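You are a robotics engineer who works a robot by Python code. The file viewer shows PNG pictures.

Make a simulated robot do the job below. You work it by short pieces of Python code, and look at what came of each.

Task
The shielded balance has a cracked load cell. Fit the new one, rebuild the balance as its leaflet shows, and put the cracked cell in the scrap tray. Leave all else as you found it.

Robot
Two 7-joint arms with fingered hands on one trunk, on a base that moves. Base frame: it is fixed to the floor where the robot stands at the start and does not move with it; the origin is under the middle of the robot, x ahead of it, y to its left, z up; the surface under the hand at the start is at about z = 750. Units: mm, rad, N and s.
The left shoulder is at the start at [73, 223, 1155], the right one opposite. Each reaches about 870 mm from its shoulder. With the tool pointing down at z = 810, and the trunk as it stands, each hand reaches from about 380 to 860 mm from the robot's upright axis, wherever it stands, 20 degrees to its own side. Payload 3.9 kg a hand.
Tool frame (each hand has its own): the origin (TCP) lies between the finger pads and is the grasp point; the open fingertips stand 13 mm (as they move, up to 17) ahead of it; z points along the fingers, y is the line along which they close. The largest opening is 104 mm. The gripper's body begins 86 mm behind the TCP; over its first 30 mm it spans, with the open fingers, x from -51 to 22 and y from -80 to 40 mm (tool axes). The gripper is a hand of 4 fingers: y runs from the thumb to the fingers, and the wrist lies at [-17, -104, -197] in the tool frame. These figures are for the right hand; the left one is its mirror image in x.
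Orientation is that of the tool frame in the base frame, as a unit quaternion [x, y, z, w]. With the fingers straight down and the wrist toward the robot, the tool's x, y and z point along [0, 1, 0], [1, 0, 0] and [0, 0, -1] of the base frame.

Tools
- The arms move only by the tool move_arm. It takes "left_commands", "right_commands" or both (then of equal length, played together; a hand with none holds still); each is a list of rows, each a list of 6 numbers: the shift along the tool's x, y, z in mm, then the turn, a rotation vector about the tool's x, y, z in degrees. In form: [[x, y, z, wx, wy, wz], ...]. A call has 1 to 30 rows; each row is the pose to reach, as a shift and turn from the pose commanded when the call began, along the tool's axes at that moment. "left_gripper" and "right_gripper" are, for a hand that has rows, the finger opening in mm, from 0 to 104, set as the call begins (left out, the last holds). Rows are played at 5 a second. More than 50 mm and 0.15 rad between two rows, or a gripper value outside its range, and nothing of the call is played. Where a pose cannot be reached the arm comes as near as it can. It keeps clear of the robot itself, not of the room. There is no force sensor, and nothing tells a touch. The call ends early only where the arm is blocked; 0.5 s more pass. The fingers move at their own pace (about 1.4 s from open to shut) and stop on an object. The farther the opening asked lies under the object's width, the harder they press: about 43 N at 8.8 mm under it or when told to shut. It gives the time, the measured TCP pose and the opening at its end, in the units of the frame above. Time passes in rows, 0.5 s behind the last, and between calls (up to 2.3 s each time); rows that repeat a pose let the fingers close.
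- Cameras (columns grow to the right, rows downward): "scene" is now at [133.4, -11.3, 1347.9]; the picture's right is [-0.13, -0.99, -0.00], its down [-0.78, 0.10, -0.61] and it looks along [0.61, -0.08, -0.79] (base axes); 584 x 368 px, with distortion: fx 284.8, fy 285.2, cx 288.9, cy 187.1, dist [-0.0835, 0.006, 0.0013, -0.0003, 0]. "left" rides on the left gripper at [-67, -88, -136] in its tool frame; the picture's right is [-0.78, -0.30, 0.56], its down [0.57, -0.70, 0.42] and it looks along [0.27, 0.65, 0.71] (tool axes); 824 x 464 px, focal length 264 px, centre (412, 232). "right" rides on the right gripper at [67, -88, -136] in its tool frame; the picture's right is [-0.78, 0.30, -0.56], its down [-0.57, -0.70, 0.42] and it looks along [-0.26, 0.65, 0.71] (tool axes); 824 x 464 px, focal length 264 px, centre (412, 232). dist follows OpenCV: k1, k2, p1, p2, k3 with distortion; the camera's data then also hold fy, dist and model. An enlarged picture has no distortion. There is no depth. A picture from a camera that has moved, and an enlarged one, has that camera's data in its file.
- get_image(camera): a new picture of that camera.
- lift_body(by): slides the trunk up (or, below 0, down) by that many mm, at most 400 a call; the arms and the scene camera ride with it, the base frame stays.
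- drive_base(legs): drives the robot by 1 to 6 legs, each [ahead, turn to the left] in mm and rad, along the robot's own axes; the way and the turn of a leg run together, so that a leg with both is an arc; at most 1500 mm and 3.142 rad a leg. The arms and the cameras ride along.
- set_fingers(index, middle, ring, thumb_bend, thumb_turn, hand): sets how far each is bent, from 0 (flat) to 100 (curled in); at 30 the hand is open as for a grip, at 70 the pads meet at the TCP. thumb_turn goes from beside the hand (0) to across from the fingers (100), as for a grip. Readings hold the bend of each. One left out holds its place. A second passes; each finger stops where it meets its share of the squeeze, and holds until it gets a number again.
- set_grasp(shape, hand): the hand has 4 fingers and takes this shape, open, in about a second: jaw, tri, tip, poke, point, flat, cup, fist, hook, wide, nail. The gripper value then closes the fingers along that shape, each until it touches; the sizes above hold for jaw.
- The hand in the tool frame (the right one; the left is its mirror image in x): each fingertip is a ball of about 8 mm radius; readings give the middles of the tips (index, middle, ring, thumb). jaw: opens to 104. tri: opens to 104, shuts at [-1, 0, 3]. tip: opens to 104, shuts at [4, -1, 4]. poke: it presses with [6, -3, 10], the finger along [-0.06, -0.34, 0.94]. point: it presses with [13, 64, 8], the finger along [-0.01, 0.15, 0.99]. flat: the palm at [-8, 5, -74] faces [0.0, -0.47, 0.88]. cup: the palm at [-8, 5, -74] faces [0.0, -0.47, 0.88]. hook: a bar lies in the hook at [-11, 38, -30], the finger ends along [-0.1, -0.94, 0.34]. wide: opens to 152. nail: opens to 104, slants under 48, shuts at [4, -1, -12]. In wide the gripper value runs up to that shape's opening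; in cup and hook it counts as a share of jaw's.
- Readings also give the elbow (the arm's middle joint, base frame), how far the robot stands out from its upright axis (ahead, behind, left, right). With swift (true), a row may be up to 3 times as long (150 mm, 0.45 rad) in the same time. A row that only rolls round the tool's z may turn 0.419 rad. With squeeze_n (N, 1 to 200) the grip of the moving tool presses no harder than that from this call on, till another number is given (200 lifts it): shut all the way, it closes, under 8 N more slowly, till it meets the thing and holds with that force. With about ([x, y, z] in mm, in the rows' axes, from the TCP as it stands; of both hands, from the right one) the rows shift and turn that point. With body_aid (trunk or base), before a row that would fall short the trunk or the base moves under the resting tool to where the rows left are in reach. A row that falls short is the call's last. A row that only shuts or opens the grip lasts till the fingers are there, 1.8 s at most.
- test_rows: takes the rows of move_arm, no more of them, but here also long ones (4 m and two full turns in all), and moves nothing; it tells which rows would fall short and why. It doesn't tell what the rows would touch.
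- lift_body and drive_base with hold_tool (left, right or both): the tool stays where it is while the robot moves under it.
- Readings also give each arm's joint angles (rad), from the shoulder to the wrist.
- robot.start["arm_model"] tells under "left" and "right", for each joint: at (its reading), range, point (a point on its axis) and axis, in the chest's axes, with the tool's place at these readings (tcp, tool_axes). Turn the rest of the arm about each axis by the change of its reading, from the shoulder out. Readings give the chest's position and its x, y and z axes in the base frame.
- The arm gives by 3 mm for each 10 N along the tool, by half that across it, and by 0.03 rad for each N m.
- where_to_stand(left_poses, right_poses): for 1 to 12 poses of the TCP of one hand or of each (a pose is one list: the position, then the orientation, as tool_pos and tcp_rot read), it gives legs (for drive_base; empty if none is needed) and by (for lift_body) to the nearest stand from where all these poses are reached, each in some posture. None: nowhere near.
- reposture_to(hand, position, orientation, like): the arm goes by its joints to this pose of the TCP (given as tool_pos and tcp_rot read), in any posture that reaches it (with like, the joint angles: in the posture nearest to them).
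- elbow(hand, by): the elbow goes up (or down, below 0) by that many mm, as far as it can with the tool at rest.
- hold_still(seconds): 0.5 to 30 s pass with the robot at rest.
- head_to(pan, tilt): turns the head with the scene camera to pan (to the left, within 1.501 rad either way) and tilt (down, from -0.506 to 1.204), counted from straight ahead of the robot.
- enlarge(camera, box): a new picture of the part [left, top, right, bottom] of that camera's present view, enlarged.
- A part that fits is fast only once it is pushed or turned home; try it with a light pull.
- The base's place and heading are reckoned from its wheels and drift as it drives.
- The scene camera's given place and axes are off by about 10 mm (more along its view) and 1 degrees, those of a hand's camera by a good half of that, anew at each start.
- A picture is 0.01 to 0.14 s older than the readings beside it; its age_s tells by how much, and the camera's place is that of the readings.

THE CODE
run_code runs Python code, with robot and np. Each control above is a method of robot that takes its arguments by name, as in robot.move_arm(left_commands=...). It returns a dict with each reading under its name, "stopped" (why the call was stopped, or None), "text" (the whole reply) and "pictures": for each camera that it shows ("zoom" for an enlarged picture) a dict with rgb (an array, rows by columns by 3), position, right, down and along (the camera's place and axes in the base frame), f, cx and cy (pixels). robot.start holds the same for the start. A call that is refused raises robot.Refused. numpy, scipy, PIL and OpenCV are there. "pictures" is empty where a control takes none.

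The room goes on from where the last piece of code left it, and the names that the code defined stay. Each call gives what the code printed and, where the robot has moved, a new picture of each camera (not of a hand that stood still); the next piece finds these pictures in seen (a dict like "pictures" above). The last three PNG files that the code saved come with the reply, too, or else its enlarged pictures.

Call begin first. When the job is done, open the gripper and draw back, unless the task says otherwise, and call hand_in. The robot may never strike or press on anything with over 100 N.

Request:
begin()

```text
The code runs in /workdir/runs/start0.
clock: 0.0
left_tool_pos: [428.9, 90.3, 967.5]
left_tcp_rot: [0.707, 0.707, 0.001, 0.0]
left_width: 103.5
left_shape: jaw
left_bend: [30.0, 30.0, 30.0, 30.0, 98.0]
left_fingertips: [[-12.4, 59.0, 3.4], [10.8, 60.6, 4.3], [35.3, 60.1, -0.6], [-0.2, -60.2, 1.0]]
left_joint angles: [0.169, -0.115, -0.579, 2.388, -0.412, -2.005, 0.353]
left_elbow: [140.0, 171.3, 876.5]
right_tool_pos: [544.8, -267.4, 1004.6]
right_tcp_rot: [0.707, 0.707, 0.0, 0.0]
right_width: 103.6
right_shape: jaw
right_bend: [30.0, 30.0, 30.0, 30.0, 98.0]
right_fingertips: [[12.0, 58.8, 3.6], [-11.1, 61.2, 4.4], [-35.2, 59.1, -0.5], [0.0, -60.2, 0.3]]
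right_joint angles: [0.4, 1.086, -0.213, 2.253, 0.859, -1.552, 0.796]
right_elbow: [186.5, -466.5, 1045.0]
trunk travel left (down, up): [-608.0, 332.0]
robot x, y, heading: [-1.5, -4.3, -0.002]
stands out: [622.0, 235.0, 286.0, 547.0]
chest position: [-0.0, -0.2, 1154.1]
chest axes: [[1.0, 0.0, -0.0001], [0.0, 1.0, 0.0001], [0.0001, -0.0001, 1.0]]
head pan, tilt: [-0.133, 0.913]
at 0 s; pictures: scene, right, left
```

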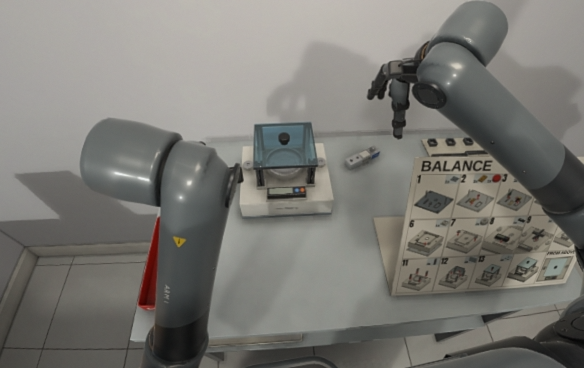

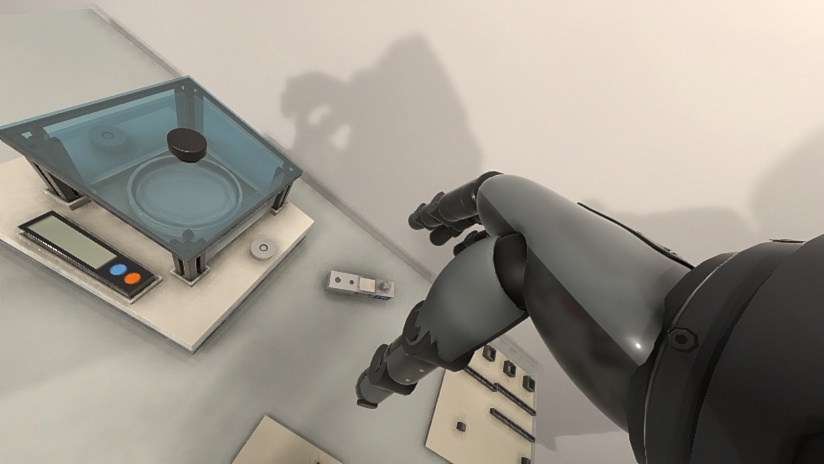

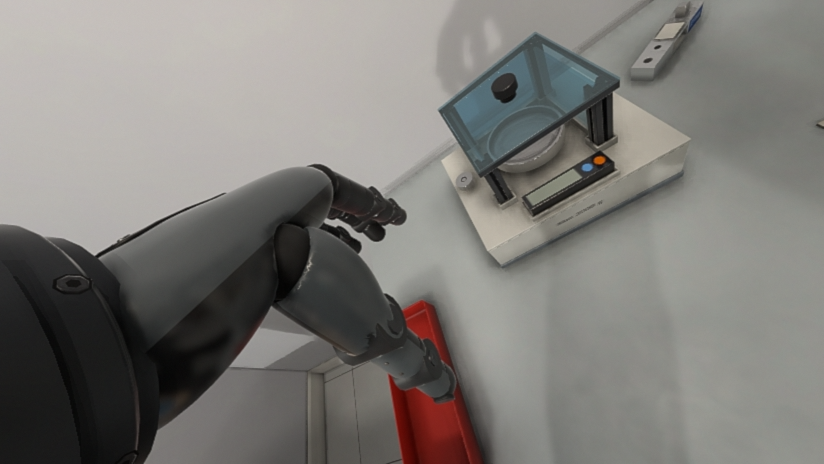

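```python
from PIL import Image
import cv2
def save(p,name):
    Image.fromarray(p['rgb']).save(name)
r=robot.enlarge(camera='scene',box=[385,150,584,300]); save(r['pictures']['zoom'],'a.png')
print(r['text'])
r=robot.enlarge(camera='scene',box=[230,110,400,230]); save(r['pictures']['zoom'],'b.png')
print({k:v for k,v in r['pictures']['zoom'].items() if k!='rgb'}, r['pictures']['zoom']['rgb'].shape)
print(robot.start.keys())
print(robot.start['arm_model'])
```

```text
2.21 times; it has an f, cx and cy of its own
{'position': array([ 133.4,  -11.3, 1347.9]), 'right': array([-1.321e-01, -9.912e-01, -1.000e-04]), 'down': array([-0.7849,  0.1047, -0.6108]), 'along': array([ 0.6054, -0.0806, -0.7918]), 'f': 868.5, 'cx': 209.7, 'cy': 239.7, 'age_s': 0.128} (372, 584, 3)
dict_keys(['stopped', 'text', 'clock', 'left_tool_pos', 'left_tcp_rot', 'left_width', 'left_shape', 'left_bend', 'left_fingertips', 'left_joint angles', 'left_elbow', 'right_tool_pos', 'right_tcp_rot', 'right_width', 'right_shape', 'right_bend', 'right_fingertips', 'right_joint angles', 'right_elbow', 'trunk travel left (down, up)', 'robot x, y, heading', 'stands out', 'chest position', 'chest axes', 'head pan, tilt', 'pictures', 'arm_model'])
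{'left': {'at': [0.1686, -0.11572, -0.58015, 2.38761, -0.41137, -2.00486, 0.35273], 'range': [[-1.15192, 2.96706], [-0.40143, 2.56563], [-2.56563, 2.56563], [0.03491, 2.51327], [-2.86234, 2.86234], [-2.00713, 2.00713], [-3.00197, 3.00197]], 'point': [[69.8, 153.7, 0.1], [73.3, 223.1, 0.3], [86.6, 212.7, -84.8], [141.2, 171.1, -277.5], [208.0, 121.8, -200.8], [323.9, 106.9, 8.6], [357.0, 106.9, -35.3]], 'axis': [[0.0, -0.9554, -0.2954], [0.9858, -0.0496, 0.1605], [-0.1537, 0.1195, 0.9809], [-0.5971, -0.8021, 0.0041], [-0.4269, 0.3134, -0.8482], [-0.2757, -0.9385, -0.208], [-0.6018, -0.0002, 0.7986]], 'slides': [False, False, False, False, False, False, False], 'tcp': [428.3, 90.2, -187.9], 'tool_axes': [[-0.0002, 1.0, 0.0001], [1.0, 0.0002, 0.0], [0.0, 0.0001, -1.0]]}, 'right': {'at': [0.40055, 1.08629, -0.21258, 2.2527, 0.85923, -1.55195, 0.795], 'range': [[-1.15192, 2.96706], [-0.40143, 2.56563], [-2.56563, 2.56563], [0.03491, 2.51327], [-2.86234, 2.86234], [-2.00713, 2.00713], [-3.00197, 3.00197]], 'point': [[69.8, -153.4, 0.1], [77.9, -222.4, 1.7], [101.8, -297.8, -34.1], [186.1, -467.2, -111.9], [272.6, -405.4, -73.6], [440.0, -283.1, 47.0], [473.1, -283.1, 3.1]], 'axis': [[0.0, -0.9553, 0.2956], [-0.9208, -0.1153, -0.3726], [0.2755, -0.8685, -0.4122], [-0.0756, -0.447, 0.8913], [0.5705, 0.7138, 0.4063], [0.5701, -0.7002, 0.4297], [0.6019, -0.0001, -0.7986]], 'slides': [False, False, False, False, False, False, False], 'tcp': [544.4, -266.3, -149.5], 'tool_axes': [[0.0, 1.0, -0.0001], [1.0, 0.0, 0.0001], [0.0001, -0.0001, -1.0]]}}
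at 0 s; pictures: a.png, b.png
```

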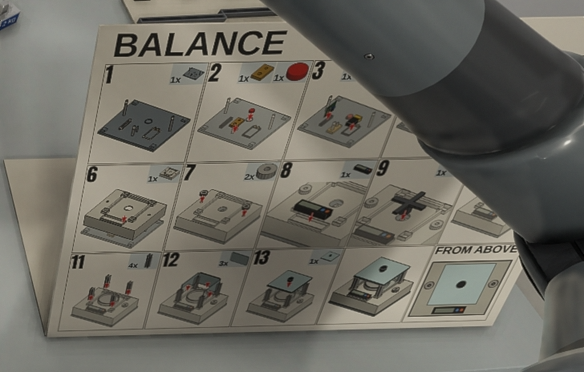

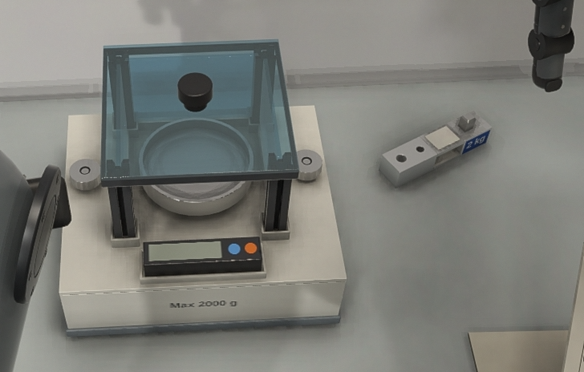

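```python
from scipy.spatial.transform import Rotation as R, Slerp
np.set_printoptions(precision=1,suppress=True,linewidth=150)
S={'last':robot.start}
def upd(r):
    if 'left_tool_pos' in r or 'right_tool_pos' in r:
        for k,v in r.items():
            if k not in('pictures','text'): S[k]=v
    S['last']=r
    return r
upd(robot.start)
def pose(h):
    return np.array(S[h+'_tool_pos'],float), R.from_quat(S[h+'_tcp_rot'])
CMD={h:pose(h) for h in('left','right')}
Rd=R.from_matrix(np.array([[0,1,0],[1,0,0],[0,0,-1.]]).T)
def Rz(deg): return R.from_euler('z',deg,degrees=True)
def rows_for(h,wps,step=30,astep=0.1):
    p0,R0=CMD[h]; rows=[]; pc,Rc=p0,R0
    for (p,Rr) in wps:
        p=np.array(p,float)
        if Rr is None: Rr=Rc
        n=max(1,int(np.ceil(np.linalg.norm(p-pc)/step)),int(np.ceil((Rc.inv()*Rr).magnitude()/astep)))
        dv=(Rc.inv()*Rr).as_rotvec()
        for i in range(1,n+1):
            t=i/n
            pp=pc+(p-pc)*t; RR=Rc*R.from_rotvec(dv*t)
            rows.append((pp,RR))
        pc,Rc=p,Rr
    return rows
def rel(h,rows):
    p0,R0=CMD[h]
    return [list(map(float,np.r_[R0.inv().apply(p-p0),np.degrees((R0.inv()*RR).as_rotvec())])) for p,RR in rows]
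def status(h):
    p,Rr=pose(h); pc,Rc=CMD[h]
    print(h,'pos',p,'err',p-pc,'aerr',np.round(np.degrees((Rr*Rc.inv()).as_rotvec()),1),'w',S[h+'_width'],'q',S[h+'_joint angles'],'t',S['clock'])
r=robot.test_rows(right_commands=rel('right',[(np.array([450,-480,1100.]),Rd)]))
print(r['text'])
r=upd(robot.head_to(pan=-0.65,tilt=0.95))
print(r['text'])
```

```text
every row is in reach
right fingertips at the last pose, as now bent (base frame): [[509.0, -467.0, 1098.0], [510.0, -490.0, 1097.0], [509.0, -514.0, 1101.0], [390.0, -479.0, 1100.0]]
clock: 1.3
left_tool_pos: [428.9, 90.2, 967.5]
left_tcp_rot: [0.707, 0.707, 0.001, 0.0]
left_width: 103.5
left_shape: jaw
left_bend: [30.0, 30.0, 30.0, 30.0, 98.0]
left_fingertips: [[-12.4, 59.0, 3.4], [10.8, 60.6, 4.3], [35.3, 60.1, -0.6], [-0.2, -60.2, 1.0]]
left_joint angles: [0.169, -0.115, -0.579, 2.388, -0.412, -2.005, 0.353]
left_elbow: [140.0, 171.3, 876.5]
right_tool_pos: [544.8, -267.4, 1004.6]
right_tcp_rot: [0.707, 0.707, 0.0, 0.0]
right_width: 103.6
right_shape: jaw
right_bend: [30.0, 30.0, 30.0, 30.0, 98.0]
right_fingertips: [[12.0, 58.8, 3.6], [-11.1, 61.2, 4.4], [-35.2, 59.1, -0.5], [0.0, -60.2, 0.3]]
right_joint angles: [0.4, 1.086, -0.213, 2.253, 0.859, -1.552, 0.796]
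right_elbow: [186.5, -466.5, 1045.0]
trunk travel left (down, up): [-608.0, 332.0]
robot x, y, heading: [-1.5, -4.3, -0.002]
stands out: [622.0, 235.0, 286.0, 547.0]
chest position: [-0.1, -0.2, 1154.1]
chest axes: [[1.0, 0.0, -0.0001], [0.0, 1.0, 0.0001], [0.0001, -0.0001, 1.0]]
head pan, tilt: [-0.648, 0.949]
at 1 s; pictures: scene
```

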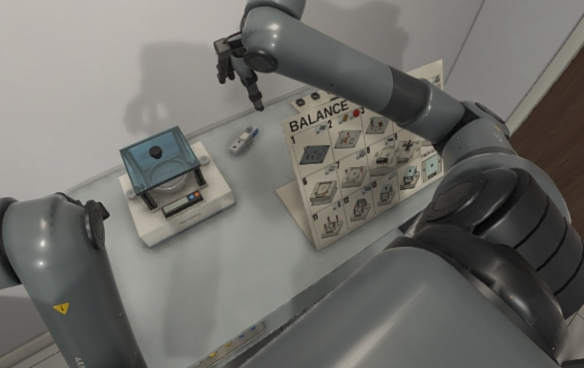

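```python
def go(h,wps,grip=None,step=30,astep=0.1,hold=0,quiet=False,**kw):
    if isinstance(wps,tuple): wps=[wps]
    rows=rows_for(h,wps,step,astep)
    rows+= [rows[-1]]*hold
    r=None
    while rows:
        ch=rows[:30]; rows=rows[30:]
        args={h+'_commands':rel(h,ch)}
        if grip is not None: args[h+'_gripper']=grip
        r=upd(robot.move_arm(**args,**kw))
        CMD[h]=ch[-1]
        if r['stopped']:
            print('STOPPED',r['stopped']); print(r['text'][:600]); CMD[h]=pose(h); break
    if not quiet: status(h)
    return r
r=go('right',(np.array([560,-290,1230.]),Rd))
print(r['text'])
```

```text
right pos [ 560.8 -288.4 1230.9] err [0.8 1.6 0.9] aerr [-0.1  0.1  0. ] w 103.7 q [1.1, 1.279, -0.298, 1.915, 1.328, -1.799, 0.726] t 3.5
clock: 3.5
left_tool_pos: [429.1, 90.0, 967.5]
left_tcp_rot: [0.707, 0.707, 0.001, 0.0]
left_width: 103.5
left_shape: jaw
left_bend: [30.0, 30.0, 30.0, 30.0, 98.0]
left_fingertips: [[-12.4, 59.0, 3.4], [10.8, 60.6, 4.3], [35.3, 60.1, -0.6], [-0.2, -60.2, 1.0]]
left_joint angles: [0.171, -0.115, -0.579, 2.388, -0.41, -2.007, 0.353]
left_elbow: [144.2, 169.4, 877.0]
right_tool_pos: [560.8, -288.4, 1230.9]
right_tcp_rot: [0.707, 0.707, -0.001, 0.0]
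right_width: 103.7
right_shape: jaw
right_bend: [30.0, 30.0, 30.0, 30.0, 98.0]
right_fingertips: [[12.0, 58.8, 3.6], [-11.1, 61.2, 4.4], [-34.8, 59.8, -0.1], [0.0, -60.2, 0.3]]
right_joint angles: [1.1, 1.279, -0.298, 1.915, 1.328, -1.799, 0.726]
right_elbow: [250.0, -459.0, 1183.6]
right joints allow a turn about the tool's z of: [2.269, -1.745]
trunk travel left (down, up): [-608.0, 332.0]
robot x, y, heading: [-1.5, -4.3, -0.002]
stands out: [639.0, 235.0, 286.0, 538.0]
chest position: [-0.0, -0.5, 1153.6]
chest axes: [[1.0, 0.0, -0.0001], [0.0, 1.0, 0.0004], [0.0001, -0.0004, 1.0]]
head pan, tilt: [-0.648, 0.949]
at 4 s; pictures: scene, right
```

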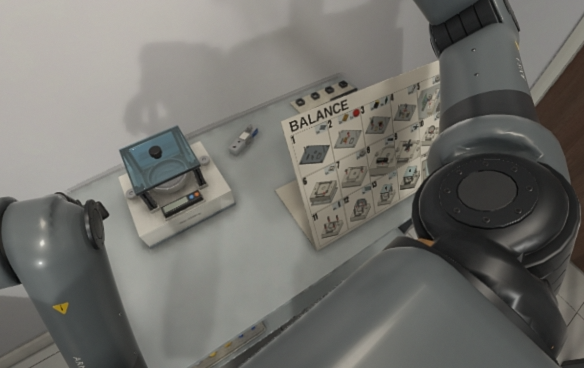

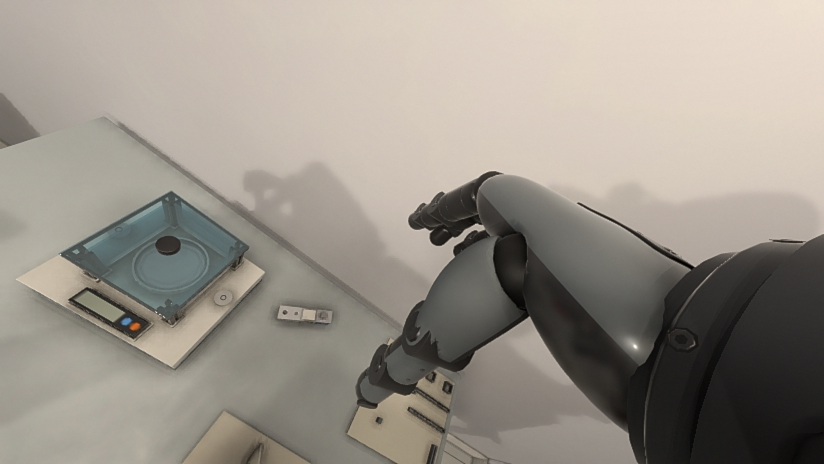

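```python
def ray(c,u,v):
    fx=c['f']; fy=c.get('fy',fx)
    if 'dist' in c and c['dist'] is not None:
        K=np.array([[fx,0,c['cx']],[0,fy,c['cy']],[0,0,1.]])
        xy=cv2.undistortPoints(np.array([[[u,v]]],float),K,np.array(c['dist'],float))[0,0]
    else: xy=[(u-c['cx'])/fx,(v-c['cy'])/fy]
    d=np.array(c['along'])+xy[0]*np.array(c['right'])+xy[1]*np.array(c['down'])
    return np.array(c['position'],float),d/np.linalg.norm(d)
def onz(c,u,v,z):
    o,d=ray(c,u,v); return o+d*(z-o[2])/d[2]
def proj(c,P):
    q=np.array(P,float)-c['position']; x,y,z=q@c['right'],q@c['down'],q@c['along']
    x/=z;y/=z
    if 'dist' in c and c['dist'] is not None:
        k1,k2,p1,p2,k3=c['dist']; r2=x*x+y*y; f=1+k1*r2+k2*r2*r2+k3*r2**3
        x,y=x*f+2*p1*x*y+p2*(r2+2*x*x), y*f+p1*(r2+2*y*y)+2*p2*x*y
    return np.array([c['cx']+c['f']*x,c['cy']+c.get('fy',c['f'])*y])
def tri(obs):
    A=np.zeros((3,3));b=np.zeros(3);rs=[]
    for c,u,v in obs:
        o,d=ray(c,u,v);M=np.eye(3)-np.outer(d,d);A+=M;b+=M@o;rs.append((o,M))
    P=np.linalg.solve(A,b)
    return P,np.array([np.linalg.norm(M@(P-o)) for o,M in rs])
def zoom(cam,box,name=None):
    r=robot.enlarge(camera=cam,box=[int(b) for b in box]); p=r['pictures']['zoom']
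    if name: save(p,name)
    return p
P0=robot.start['pictures']
print({k:v for k,v in P0['scene'].items() if k!='rgb'})
print('knob',tri([(P0['scene'],284,137),(P0['right'],187,141),(P0['left'],504,83),(seen['right'],168,244)]))
print('nutR',tri([(P0['scene'],321.5,161),(P0['right'],263,247),(seen['right'],223,297)]))
print('housing FR top',tri([(P0['scene'],333,199),(P0['right'],193,348),(P0['left'],690,139),(seen['right'],175,368)]))
for n,uv in dict(leafBL=(392,295),leafBR=(565,280),tableFL=(131,341),tableback=(330,135),cell=(362,160),tray=(139,308),foot=(374,217)).items(): print(n,onz(P0['scene'],*uv,750))
z1=zoom('scene',[275,90,380,185],'a.png')
z2=zoom('scene',[345,60,450,165],'b.png')
z3=zoom('scene',[300,165,440,255],'c.png')
```

```text
{'position': array([ 133.4,  -11.3, 1347.9]), 'right': array([-0.1, -1. , -0. ]), 'down': array([-0.8,  0.1, -0.6]), 'along': array([ 0.6, -0.1, -0.8]), 'f': 284.8, 'cx': 288.9, 'cy': 187.1, 'fy': 285.2, 'dist': array([-0.1,  0. ,  0. , -0. ,  0. ]), 'model': 'radial', 'age_s': 0.128}
knob (array([597.4, -67.1, 918. ]), array([5.6, 3.9, 1.5, 2.3]))
nutR (array([ 587.2, -155.6,  838.8]), array([5. , 3.5, 1.8]))
housing FR top (array([ 482.9, -165.1,  820.1]), array([8.4, 4.5, 2.2, 5.4]))
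leafBL [ 280.5 -248.2  750. ]
leafBR [ 241.  -666.2  750. ]
tableFL [257.9 281.6 750. ]
tableback [ 776.  -225.6  750. ]
cell [ 660.4 -294.   750. ]
tray [320.7 275.  750. ]
foot [ 470.4 -268.4  750. ]
at 4 s; pictures: a.png, b.png, c.png
```

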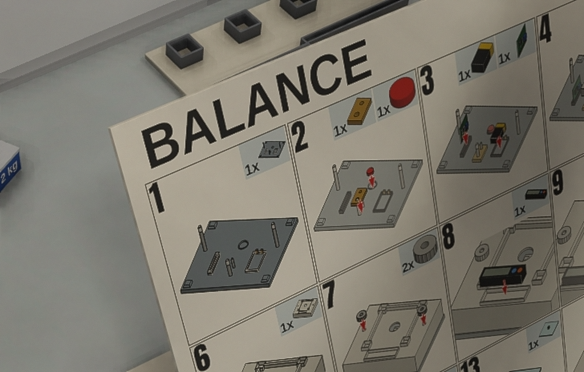

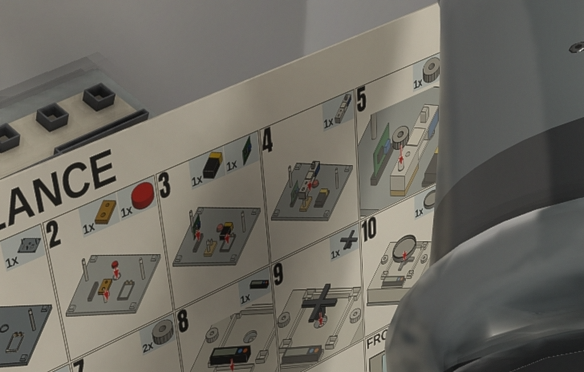

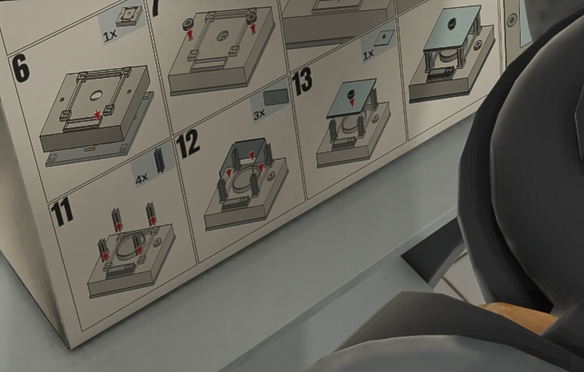

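```python
for tgt,ang in [((330,-680,1230.),-50),((250,-750,1200.),-60)]:
    r=robot.test_rows(right_commands=rel('right',rows_for('right',[(np.array(tgt),Rz(ang)*Rd)])))
    print(r['text'][:300])
r=go('right',(np.array([330,-680,1230.]),Rz(-50)*Rd))
print(S['right_elbow'])
```

```text
every row is in reach
right fingertips at the last pose, as now bent (base frame): [[377.0, -716.0, 1228.0], [360.0, -732.0, 1227.0], [342.0, -747.0, 1231.0], [291.0, -633.0, 1230.0]]
every row is in reach
right fingertips at the last pose, as now bent (base frame): [[290.0, -794.0, 1198.0], [270.0, -806.0, 1197.0], [249.0, -818.0, 1201.0], [220.0, -697.0, 1200.0]]
right pos [ 329.4 -677.8 1231.1] err [-0.6  2.2  1.1] aerr [0.2 0.2 0.2] w 103.7 q [-0.248, 1.463, 1.105, 1.669, 1.056, -1.923, 0.52] t 7.3
[55.8, -512.1, 1147.9]
at 7 s; pictures: scene, right
```

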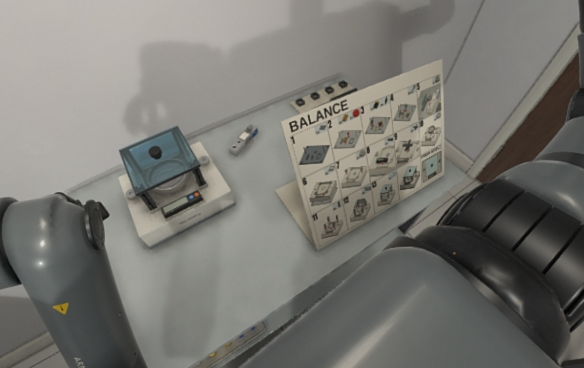

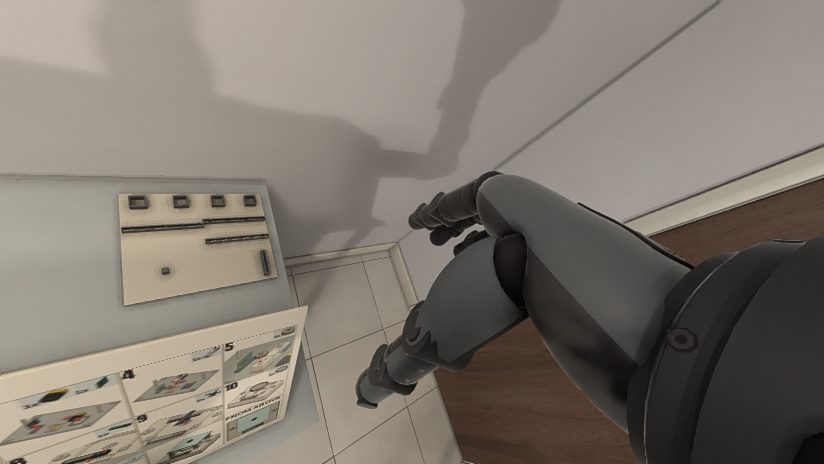

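```python
sc=seen['scene']; PR1=seen['right']; PS1=sc
TL=onz(sc,280,123,1000)
cor={'TL':(280.5,122.5),'TR':(441,59),'BR':(443,176),'BL':(318,251)}
print('TR',tri([(sc,441,59),(PR1,308,306)]))
print('BR',tri([(sc,443,176),(PR1,283,421)]))
print('TL',tri([(sc,280.5,122.5),(P0['scene'],415,158)]))
zs=[]
for y0 in range(55,250,38):
    for x0 in range(275,445,60):
        zs.append(zoom('scene',[x0-2,y0-2,x0+62,y0+40]))
print(len(zs),zs[0]['rgb'].shape,zs[0]['f'])
BL=onz(sc,318,251,752);BR=onz(sc,443,176,752);print(BL,BR)
```

```text
TR (array([ 370.9, -674.4, 1018. ]), array([6.5, 6.5]))
BR (array([ 223.7, -653.8,  761.8]), array([6.8, 6.8]))
TL (array([ 448.9, -282. ,  982.8]), array([0.7, 0.7]))
18 (372, 584, 3) 2397.9
[ 275.9 -251.6  752. ] [ 231.4 -659.9  752. ]
at 7 s; pictures: 031_zoom.png, 032_zoom.png, 033_zoom.png
```

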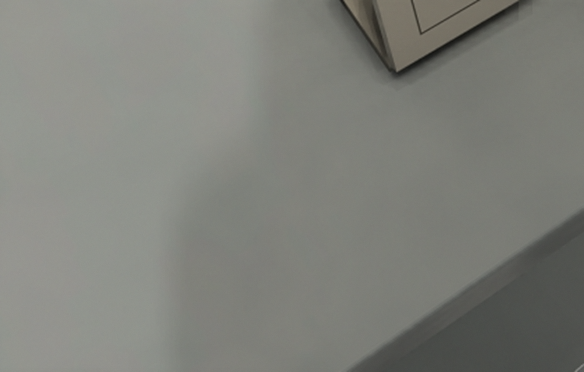

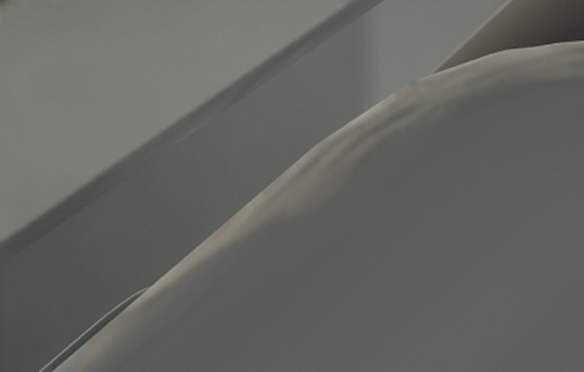

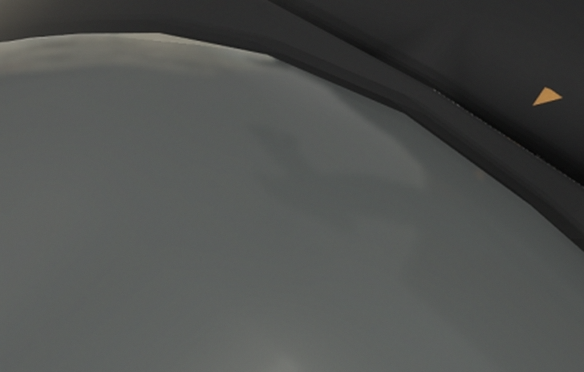

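```python
def projN(c,P):
    q=P-np.array(c['position']); x,y,z=q@c['right'],q@c['down'],q@c['along']
    z=np.where(z<1,np.nan,z)
    x=x/z;y=y/z
    if 'dist' in c and c['dist'] is not None:
        k1,k2,p1,p2,k3=c['dist']; r2=x*x+y*y; f=1+k1*r2+k2*r2*r2+k3*r2**3
        x,y=x*f+2*p1*x*y+p2*(r2+2*x*x), y*f+p1*(r2+2*y*y)+2*p2*x*y
    return c['cx']+c['f']*x,c['cy']+c.get('fy',c['f'])*y
def render(cs,P):
    out=np.zeros(P.shape[:2]+(3,),np.uint8)
    for c in cs:
        u,v=projN(c,P); h,w=c['rgb'].shape[:2]
        m=(u>=1)&(u<w-2)&(v>=1)&(v<h-2)
        im=cv2.remap(np.ascontiguousarray(c['rgb']),np.nan_to_num(u).astype(np.float32),np.nan_to_num(v).astype(np.float32),cv2.INTER_CUBIC)
        out[m]=im[m]
    return out
TRp=np.array([385,-680,1005.]); 
n=np.cross(BR-BL,np.array([435,-272,1000.])-BL); n/=np.linalg.norm(n)
def onp(c,u,v,p,n):
    o,d=ray(c,u,v); return o+d*((p-o)@n)/(d@n)
Q={k:onp(sc,*v,BL,n) for k,v in cor.items()}; print(Q)
W,H=2400,1600
a,b=np.meshgrid(np.linspace(0,1,W),np.linspace(0,1,H))
P=(Q['TL']*((1-a)*(1-b))[...,None]+Q['TR']*(a*(1-b))[...,None]+Q['BL']*((1-a)*b)[...,None]+Q['BR']*(a*b)[...,None])
leaf=render(zs,P)
leaf=np.clip(leaf*1.45,0,255).astype(np.uint8)
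Image.fromarray(leaf[200:700]).resize((2000,417)).save('a.png')
Image.fromarray(leaf[650:1150]).resize((2000,417)).save('b.png')
Image.fromarray(leaf[1100:]).resize((2000,417)).save('c.png')
```

```text
{'TL': array([ 434.6, -271.9,  999.3]), 'TR': array([ 389.5, -701.8, 1002.1]), 'BR': array([ 231.4, -659.9,  752. ]), 'BL': array([ 275.9, -251.6,  752. ])}
at 7 s; pictures: a.png, b.png, c.png
```

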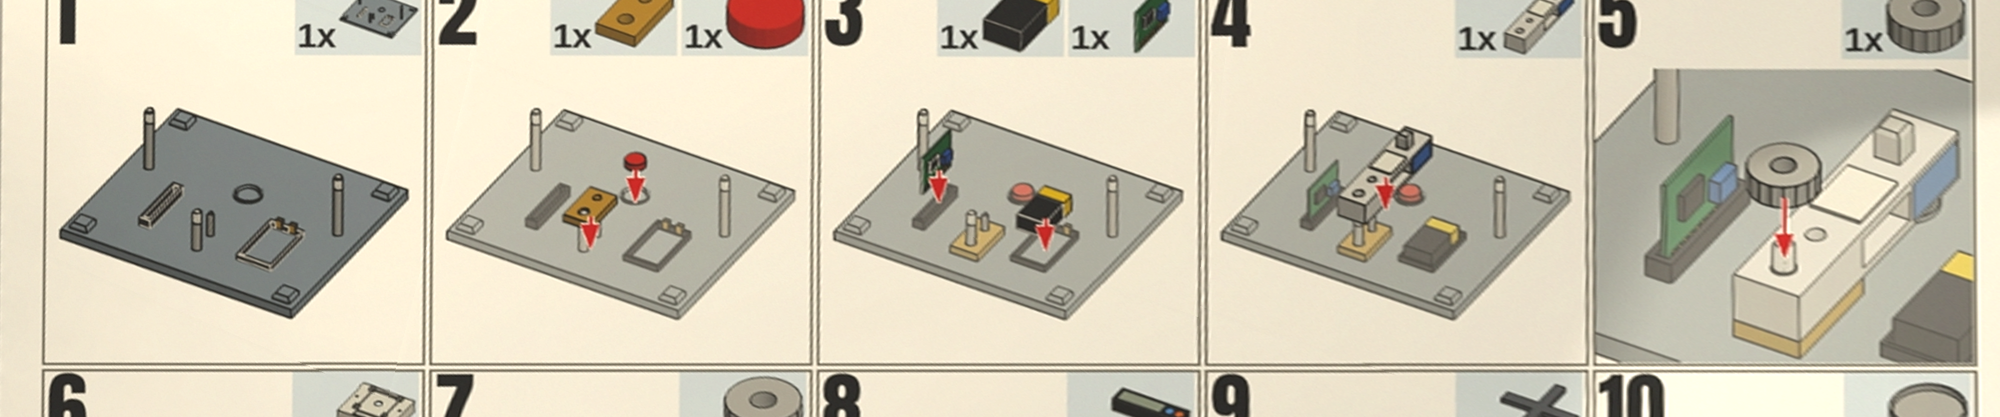

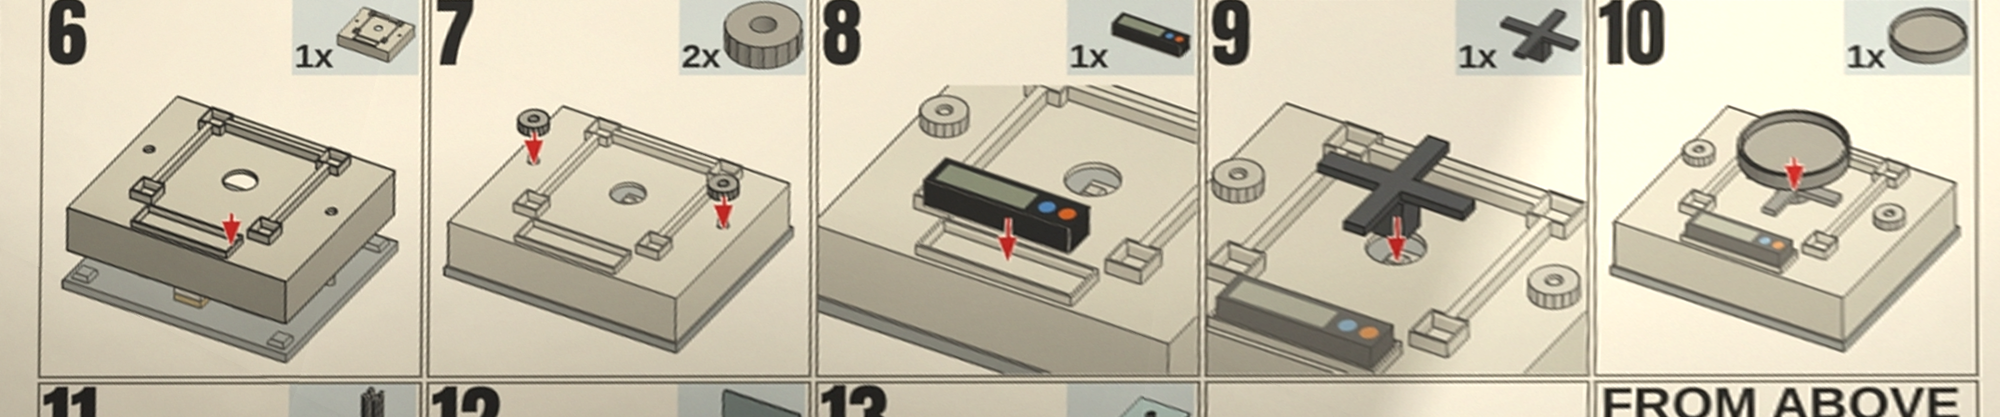

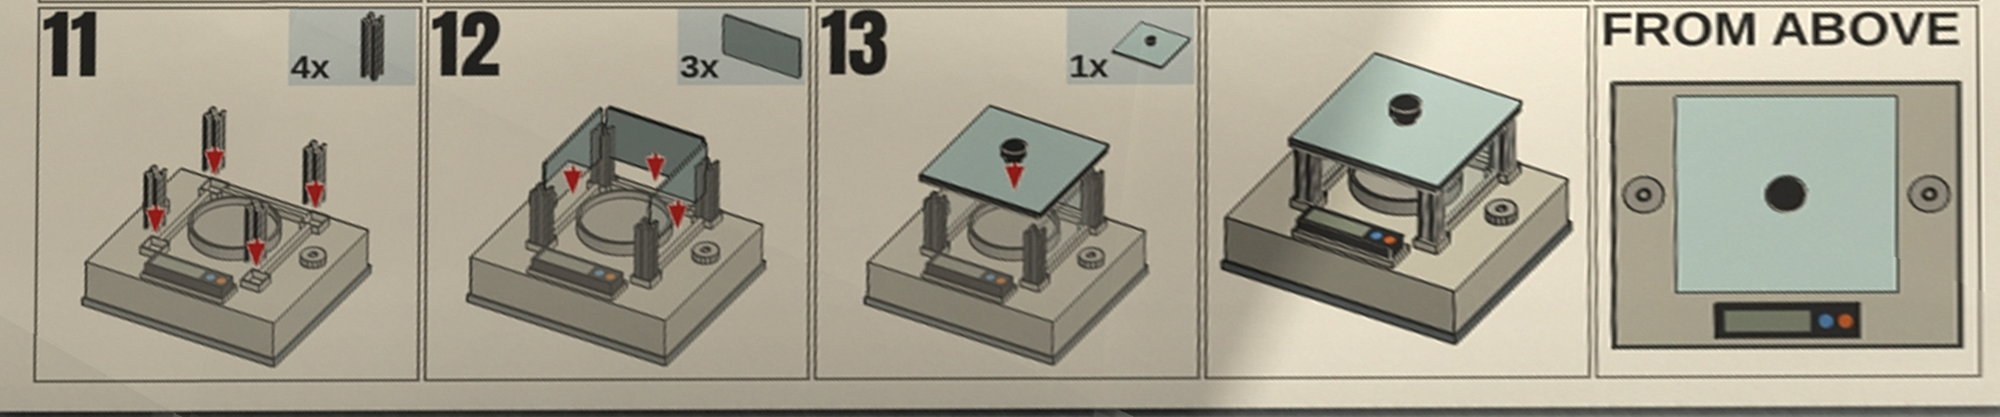

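```python
import time
zr=zoom('right',[105,170,295,320],'a.png')
r=go('left',[(np.array([440,120,1050.]),Rd),(np.array([420,420,1080.]),Rz(30)*Rd)])
PL2=r['pictures'].get('left')
r=upd(robot.head_to(pan=0.1,tilt=0.95))
print(S['left_elbow'])
```

```text
left pos [428.6  90.4 967.7] err [   8.6 -329.6 -112.3] aerr [  0.2   0.  -30. ] w 103.5 q [0.173, -0.115, -0.579, 2.388, -0.41, -2.009, 0.353] t 7.7
[139.8, 167.7, 876.6]
at 9 s; pictures: scene, a.png
```

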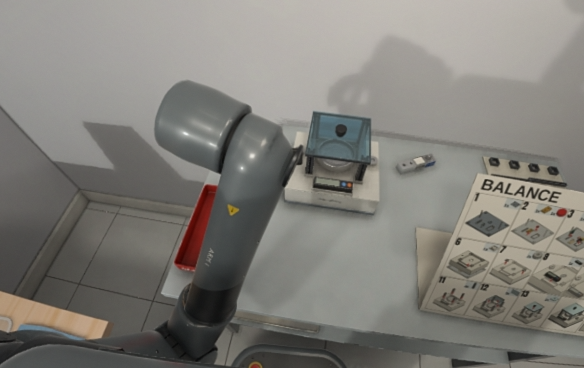

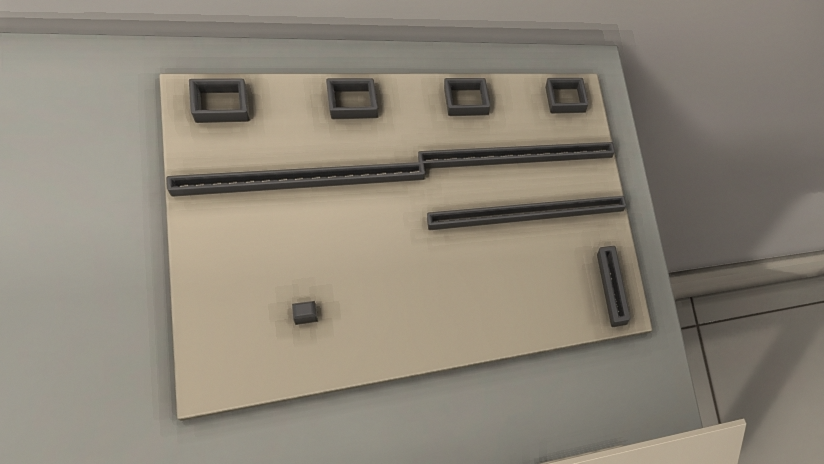

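```python
CMD['left']=pose('left')
for wps in [[(np.array([440,120,1050.]),Rd)],[(np.array([470,150,975.]),Rd),(np.array([470,420,1050.]),Rz(30)*Rd)],[(np.array([450,250,970.]),Rd)]]:
    r=robot.test_rows(left_commands=rel('left',rows_for('left',wps)))
    print(r['text'][:700]); print({k:v for k,v in r.items() if k not in('text','pictures')})
```

```text
left hand would fall short: row 1, 2, 3 (row 1: the arm would meet the robot's body; short by 30.0 mm and 0.0 rad; another posture of the arm reaches the last pose; with body_aid the robot looks for a place from which the rows are in reach)
left fingertips at the last pose, as now bent (base frame): [[499.0, 108.0, 1047.0], [500.0, 131.0, 1046.0], [500.0, 155.0, 1050.0], [380.0, 120.0, 1049.0]]
{'stopped': None, 'left hand would fall short': "row 1, 2, 3 (row 1: the arm would meet the robot's body; short by 30.0 mm and 0.0 rad; another posture of the arm reaches the last pose; with body_aid the robot looks for a place from which the rows are in reach)", 'left fingertips at the last pose, as now bent (base frame)': [[499.0, 108.0, 1047.0], [500.0, 131.0, 1046.0], [500.0, 155.0, 1050.0], [380.0, 120.0, 1049.0]]}
left hand would fall short: row 4, 5, 6, 7, 8, 9, 10, 11, 12, 13 (row 4: the arm would meet the robot's body; short by 5.0 mm and 0.017 rad; another posture of the arm reaches the last pose; with body_aid the robot looks for a place from which the rows are in reach)
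left fingertips at the last pose, as now bent (base frame): [[527.0, 439.0, 1047.0], [516.0, 460.0, 1046.0], [504.0, 481.0, 1050.0], [418.0, 390.0, 1049.0]]
{'stopped': None, 'left hand would fall short': "row 4, 5, 6, 7, 8, 9, 10, 11, 12, 13 (row 4: the arm would meet the robot's body; short by 5.0 mm and 0.017 rad; another posture of the arm reaches the last pose; with body_aid the robot looks for a place from which the rows are in reach)", 'left fingertips at the last pose, as now bent (base frame)': [[527.0, 439.0, 1047.0], [516.0, 460.0, 1046.0], [504.0, 481.0, 1050.0], [418.0, 390.0, 1049.0]]}
every row is in reach
left fingertips at the last pose, as now bent (base frame): [[509.0, 238.0, 967.0], [510.0, 261.0, 966.0], [510.0, 285.0, 970.0], [390.0, 250.0, 969.0]]
{'stopped': None, 'every row is in reach': '', 'left fingertips at the last pose, as now bent (base frame)': [[509.0, 238.0, 967.0], [510.0, 261.0, 966.0], [510.0, 285.0, 970.0], [390.0, 250.0, 969.0]]}
at 9 s; pictures: scene
```

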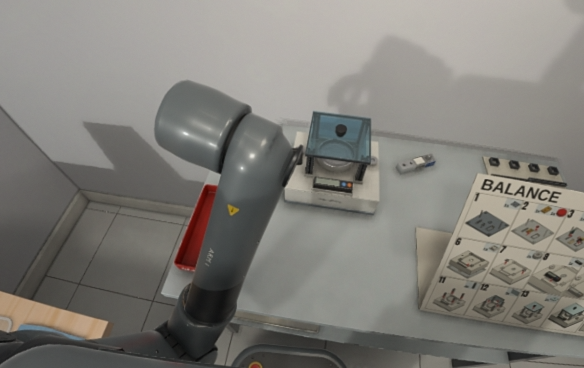

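```python
def go(h,wps,grip=None,step=30,astep=0.1,hold=0,quiet=False,test=True,**kw):
    if isinstance(wps,tuple): wps=[wps]
    rows=rows_for(h,wps,step,astep)
    rows+= [rows[-1]]*hold
    r=None
    while rows:
        ch=rows[:30]; rows=rows[30:]
        args={h+'_commands':rel(h,ch)}
        if test:
            t=robot.test_rows(**args)
            if 'every row is in reach' not in t['text']:
                raise RuntimeError('NOT MOVED: '+t['text'].split('\n')[0])
        if grip is not None: args[h+'_gripper']=grip
        r=upd(robot.move_arm(**args,**kw))
        CMD[h]=ch[-1]
        extra=[l for l in r['text'].split('\n') if ('short' in l or 'block' in l or 'stopp' in l)]
        if r['stopped'] or extra:
            print('STOPPED',r['stopped']); print(r['text'][:900]); CMD[h]=pose(h)
            raise RuntimeError('stopped')
    if not quiet: status(h)
    return r
r=go('left',(np.array([450,250,970.]),Rd))
r=upd(robot.elbow(hand='left',by=200))
print(r['text'])
```

```text
STOPPED None
clock: 10.7
left_tool_pos: [446.2, 218.6, 970.7]
left_tcp_rot: [0.707, 0.707, 0.0, 0.001]
left_width: 103.5
left_shape: jaw
left_bend: [30.0, 30.0, 30.0, 30.0, 98.0]
left_fingertips: [[-12.4, 59.0, 3.4], [10.8, 60.6, 4.3], [35.3, 60.1, -0.6], [-0.2, -60.2, 1.0]]
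left_joint angles: [0.209, -0.148, -0.096, 2.454, -0.227, -2.009, -0.021]
left_elbow: [160.1, 172.8, 881.9]
left hand out of reach, approached as far as the arm can: row 5 (row 5: the arm would meet the robot's body; short by 7.0 mm and 0.0 rad)
right_tool_pos: [328.9, -677.1, 1230.9]
right_tcp_rot: [0.939, 0.344, -0.001, -0.001]
right_width: 103.7
right_shape: jaw
right_bend: [30.0, 30.0, 30.0, 30.0, 98.0]
right_fingertips: [[12.0, 58.8, 3.6], [-11.1, 61.2, 4.4], [-34.8, 59.8, -0.1], [0.0, -60.2, 0.3]]
right_joint angles: [-0.25, 1.459, 1.105, 1.674, 1.056, -1.923, 0.52]
right_elbow: [54.0, -513.4, 1150.9]
left joints allow a tu
Traceback (most recent call last):
  File "code10", line 23, in <module>
    r=go('left',(np.array([450,250,970.]),Rd))
  File "code10", line 20, in go
    raise RuntimeError('stopped')
RuntimeError: stopped
at 11 s; pictures: scene, left
```

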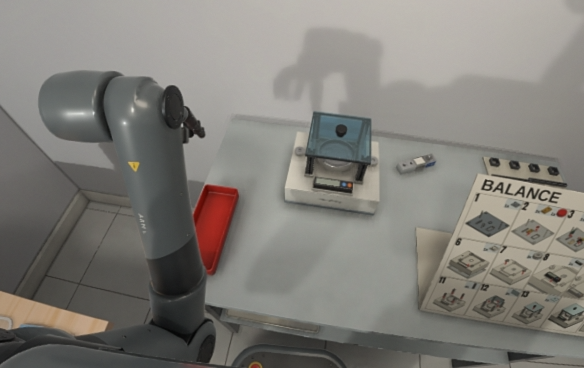

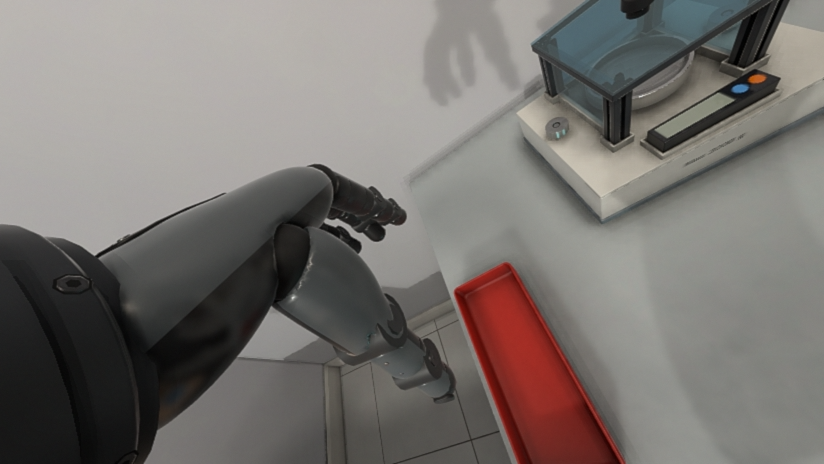

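```python
r=upd(robot.elbow(hand='left',by=200))
print(r['text'])
CMD['left']=pose('left')
```

```text
clock: 11.1
left_tool_pos: [446.3, 219.0, 970.3]
left_tcp_rot: [0.707, 0.707, 0.001, 0.0]
left_width: 103.5
left_shape: jaw
left_bend: [30.0, 30.0, 30.0, 30.0, 98.0]
left_fingertips: [[-12.4, 59.0, 3.4], [10.8, 60.6, 4.3], [35.3, 60.1, -0.6], [-0.2, -60.2, 1.0]]
left_joint angles: [0.208, -0.147, -0.098, 2.454, -0.229, -2.007, -0.021]
left_elbow: [160.1, 172.8, 881.9]
left hand out of reach, approached as far as the arm can: row 1
right_tool_pos: [328.9, -676.9, 1230.9]
right_tcp_rot: [0.939, 0.344, -0.001, -0.001]
right_width: 103.7
right_shape: jaw
right_bend: [30.0, 30.0, 30.0, 30.0, 98.0]
right_fingertips: [[12.0, 58.8, 3.6], [-11.1, 61.2, 4.4], [-34.8, 59.8, -0.1], [0.0, -60.2, 0.3]]
right_joint angles: [-0.25, 1.459, 1.105, 1.674, 1.056, -1.923, 0.52]
right_elbow: [54.0, -513.4, 1150.9]
trunk travel left (down, up): [-608.0, 332.0]
robot x, y, heading: [-1.5, -4.3, -0.002]
stands out: [523.0, 235.0, 288.0, 760.0]
chest position: [-0.1, -0.3, 1154.5]
chest axes: [[1.0, 0.0, -0.0001], [0.0, 1.0, 0.0002], [0.0001, -0.0002, 1.0]]
head pan, tilt: [0.099, 0.949]
at 11 s; pictures: scene
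```

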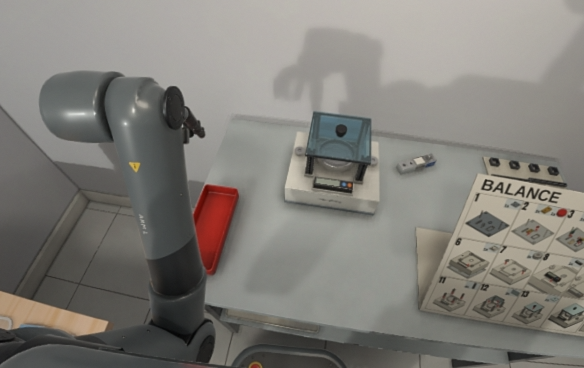

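```python
AM=robot.start['arm_model']
def fk(h,q,chest=None):
    m=AM[h]; T=R.identity(); t=np.zeros(3); pts=[]
    for i in range(7):
        a=np.array(m['axis'][i]);p=np.array(m['point'][i])
        pts.append(T.apply(p)+t)
        Ri=R.from_rotvec(a/np.linalg.norm(a)*(q[i]-m['at'][i]))
        t=T.apply(p-Ri.apply(p))+t; T=T*Ri
    c=np.array(S['chest position']) if chest is None else np.array(chest)
    Rt=T*R.from_matrix(np.array(m['tool_axes']).T)
    return T.apply(m['tcp'])+t+c,Rt,np.array(pts)+c
print(fk('right',S['right_joint angles']))
q=[0.4,1.086,-0.213,2.253,0.859,-1.552,0.796]
p,Rt,pts=fk('left',q);print(p,Rt.as_quat(),pts)
```

```text
(array([ 328.6, -677.8, 1230.2]), Rotation.from_matrix(array([[ 0.8,  0.6, -0. ],
                            [ 0.6, -0.8,  0. ],
                            [-0. , -0. , -1. ]])), array([[  69.7, -153.7, 1154.6],
       [  64.7, -223. , 1155.2],
       [  56.1, -309. , 1146.6],
       [  55. , -513.5, 1149. ],
       [ 124.4, -547.3, 1231.6],
       [ 248.8, -609.2, 1427. ],
       [ 270.1, -634.4, 1383. ]]))
[ 544.1  266.  1004.7] [ 0.7  0.7 -0.   0. ] [[  69.7  153.4 1154.6]
 [  77.8  222.4 1156.1]
 [ 101.6  297.7 1120.2]
 [ 185.9  467.  1042.3]
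 [ 272.5  405.3 1080.6]
 [ 439.8  282.9 1201.2]
 [ 472.9  282.8 1157.3]]
at 11 s; pictures: none, as the robot has not moved
```

```python
def repost(h,p,Rr,like=None):
    kw={} if like is None else {'like':[float(x) for x in like]}
    r=upd(robot.reposture_to(hand=h,position=[float(x) for x in p],orientation=[float(x) for x in Rr.as_quat()],**kw))
    CMD[h]=(np.array(p,float),Rr)
    if r['stopped']: print('STOPPED',r['text']); CMD[h]=pose(h)
    status(h); return r
r=repost('left',[520,266,1030],Rd,q)
print(S['left_elbow'])
```

```text
left pos [ 520.5  265.8 1030.4] err [ 0.5 -0.2  0.4] aerr [-0.1 -0.1  0. ] w 103.5 q [0.379, 1.112, -0.12, 2.334, 0.927, -1.623, 0.817] t 13.9
[179.1, 474.9, 1049.6]
at 14 s; pictures: scene, left
```

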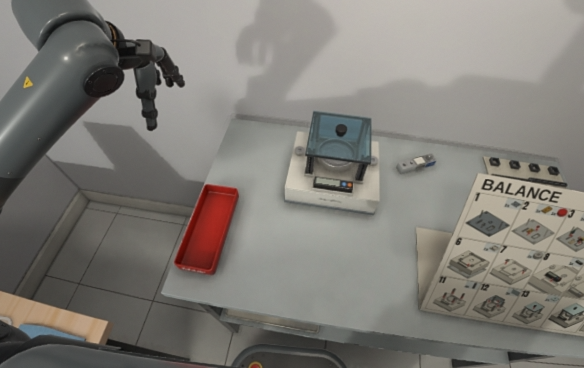

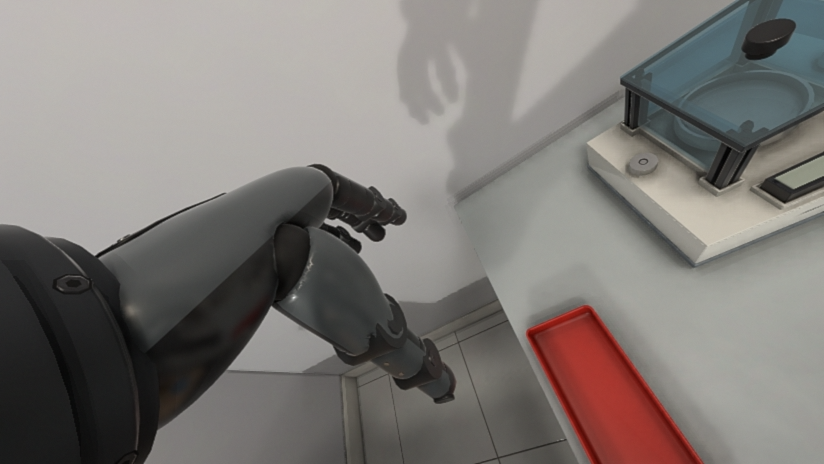

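```python
np.set_printoptions(precision=2,suppress=True,linewidth=160)
def grab(cam):
    r=robot.get_image(camera=cam); upd(r); return r['pictures'][cam]
SZ={'scene':(584,368),'left':(824,464),'right':(824,464)}
def zoomat(cam,c,P,mag=6,name=None):
    u,v=proj(c,P); W,H=SZ[cam]; w,h=W/mag,H/mag
    x0=np.clip(u-w/2,0,W-w); y0=np.clip(v-h/2,0,H-h)
    return zoom(cam,[x0,y0,x0+w,y0+h],name)
c=grab('left'); print({k:(np.array(v).tolist() if k!='model' else v) for k,v in c.items() if k!='rgb'})
print(S['left_tool_pos'],S['left_tcp_rot'])
bO=tri([(P0['scene'],302.5,189.5),(P0['right'],132,278),(P0['left'],600,160)]);bB=tri([(P0['scene'],296.5,190),(P0['right'],118,269),(P0['left'],587,167)])
print(bO,bB); bO=bO[0];bB=bB[0]
r=go('left',(np.array([520,90,990.]),Rz(-20)*Rd))
c=r['pictures']['left']; z=zoomat('left',c,(bO+bB)/2,6,'a.png')
print({k:(np.array(v).tolist() if k!='model' else v) for k,v in z.items() if k!='rgb'})
z2=zoomat('left',c,[595,-65,850],2,'b.png')
```

```text
{'position': [431.3, 199.0, 1167.9], 'right': [-0.2964, -0.7768, -0.5556], 'down': [-0.7017, 0.5718, -0.4251], 'along': [0.6479, 0.2639, -0.7146], 'f': 264.1, 'cx': 412.0, 'cy': 232.0, 'age_s': 0.142}
[520.5, 265.8, 1030.4] [0.707, 0.707, 0.0, 0.001]
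(array([505.98, -94.64, 840.7 ]), array([4.56, 4.02, 0.9 ])) (array([507.54, -81.97, 839.78]), array([4.69, 4.29, 0.42]))
left pos [519.6  90.2 990.3] err [-0.4  0.2  0.3] aerr [0.2 0.1 0. ] w 103.5 q [0.689, 0.864, -0.604, 2.302, 0.784, -1.578, 0.824] t 15.8
Traceback (most recent call last):
  File "code14", line 15, in <module>
    c=r['pictures']['left']; z=zoomat('left',c,(bO+bB)/2,6,'a.png')
      ~~~~~~~~~~~~~^^^^^^^^
KeyError: 'left'
at 16 s; pictures: scene, left
```

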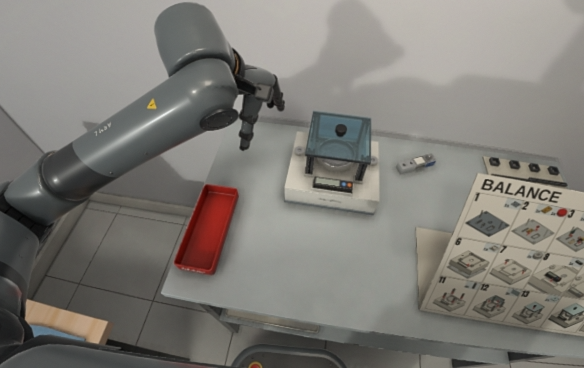

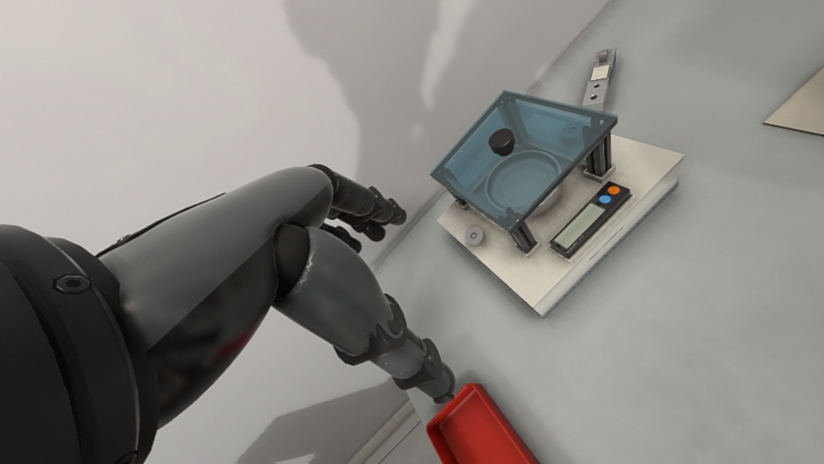

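```python
c=grab('left'); z=zoomat('left',c,(bO+bB)/2,6,'a.png')
print({k:(np.array(v).tolist() if k!='model' else v) for k,v in z.items() if k!='rgb'})
print({k:(np.array(v).tolist() if k!='model' else v) for k,v in c.items() if k!='rgb'})
print(S['left_tool_pos'],S['left_tcp_rot'])
z2=zoomat('left',c,[575,-65,850],2,'b.png')
```

```text
{'position': [412.6, 56.5, 1129.2], 'right': [-0.546, -0.6249, -0.558], 'down': [-0.4654, 0.7801, -0.4181], 'along': [0.6966, 0.0315, -0.7168], 'f': 1570.8, 'cx': -756.9, 'cy': 446.2, 'age_s': 0.133}
{'position': [412.6, 56.5, 1129.2], 'right': [-0.546, -0.6249, -0.558], 'down': [-0.4654, 0.7801, -0.4181], 'along': [0.6966, 0.0315, -0.7168], 'f': 264.1, 'cx': 412.0, 'cy': 232.0, 'age_s': 0.133}
[519.6, 90.2, 990.3] [0.819, 0.574, 0.0, -0.002]
at 16 s; pictures: a.png, b.png
```

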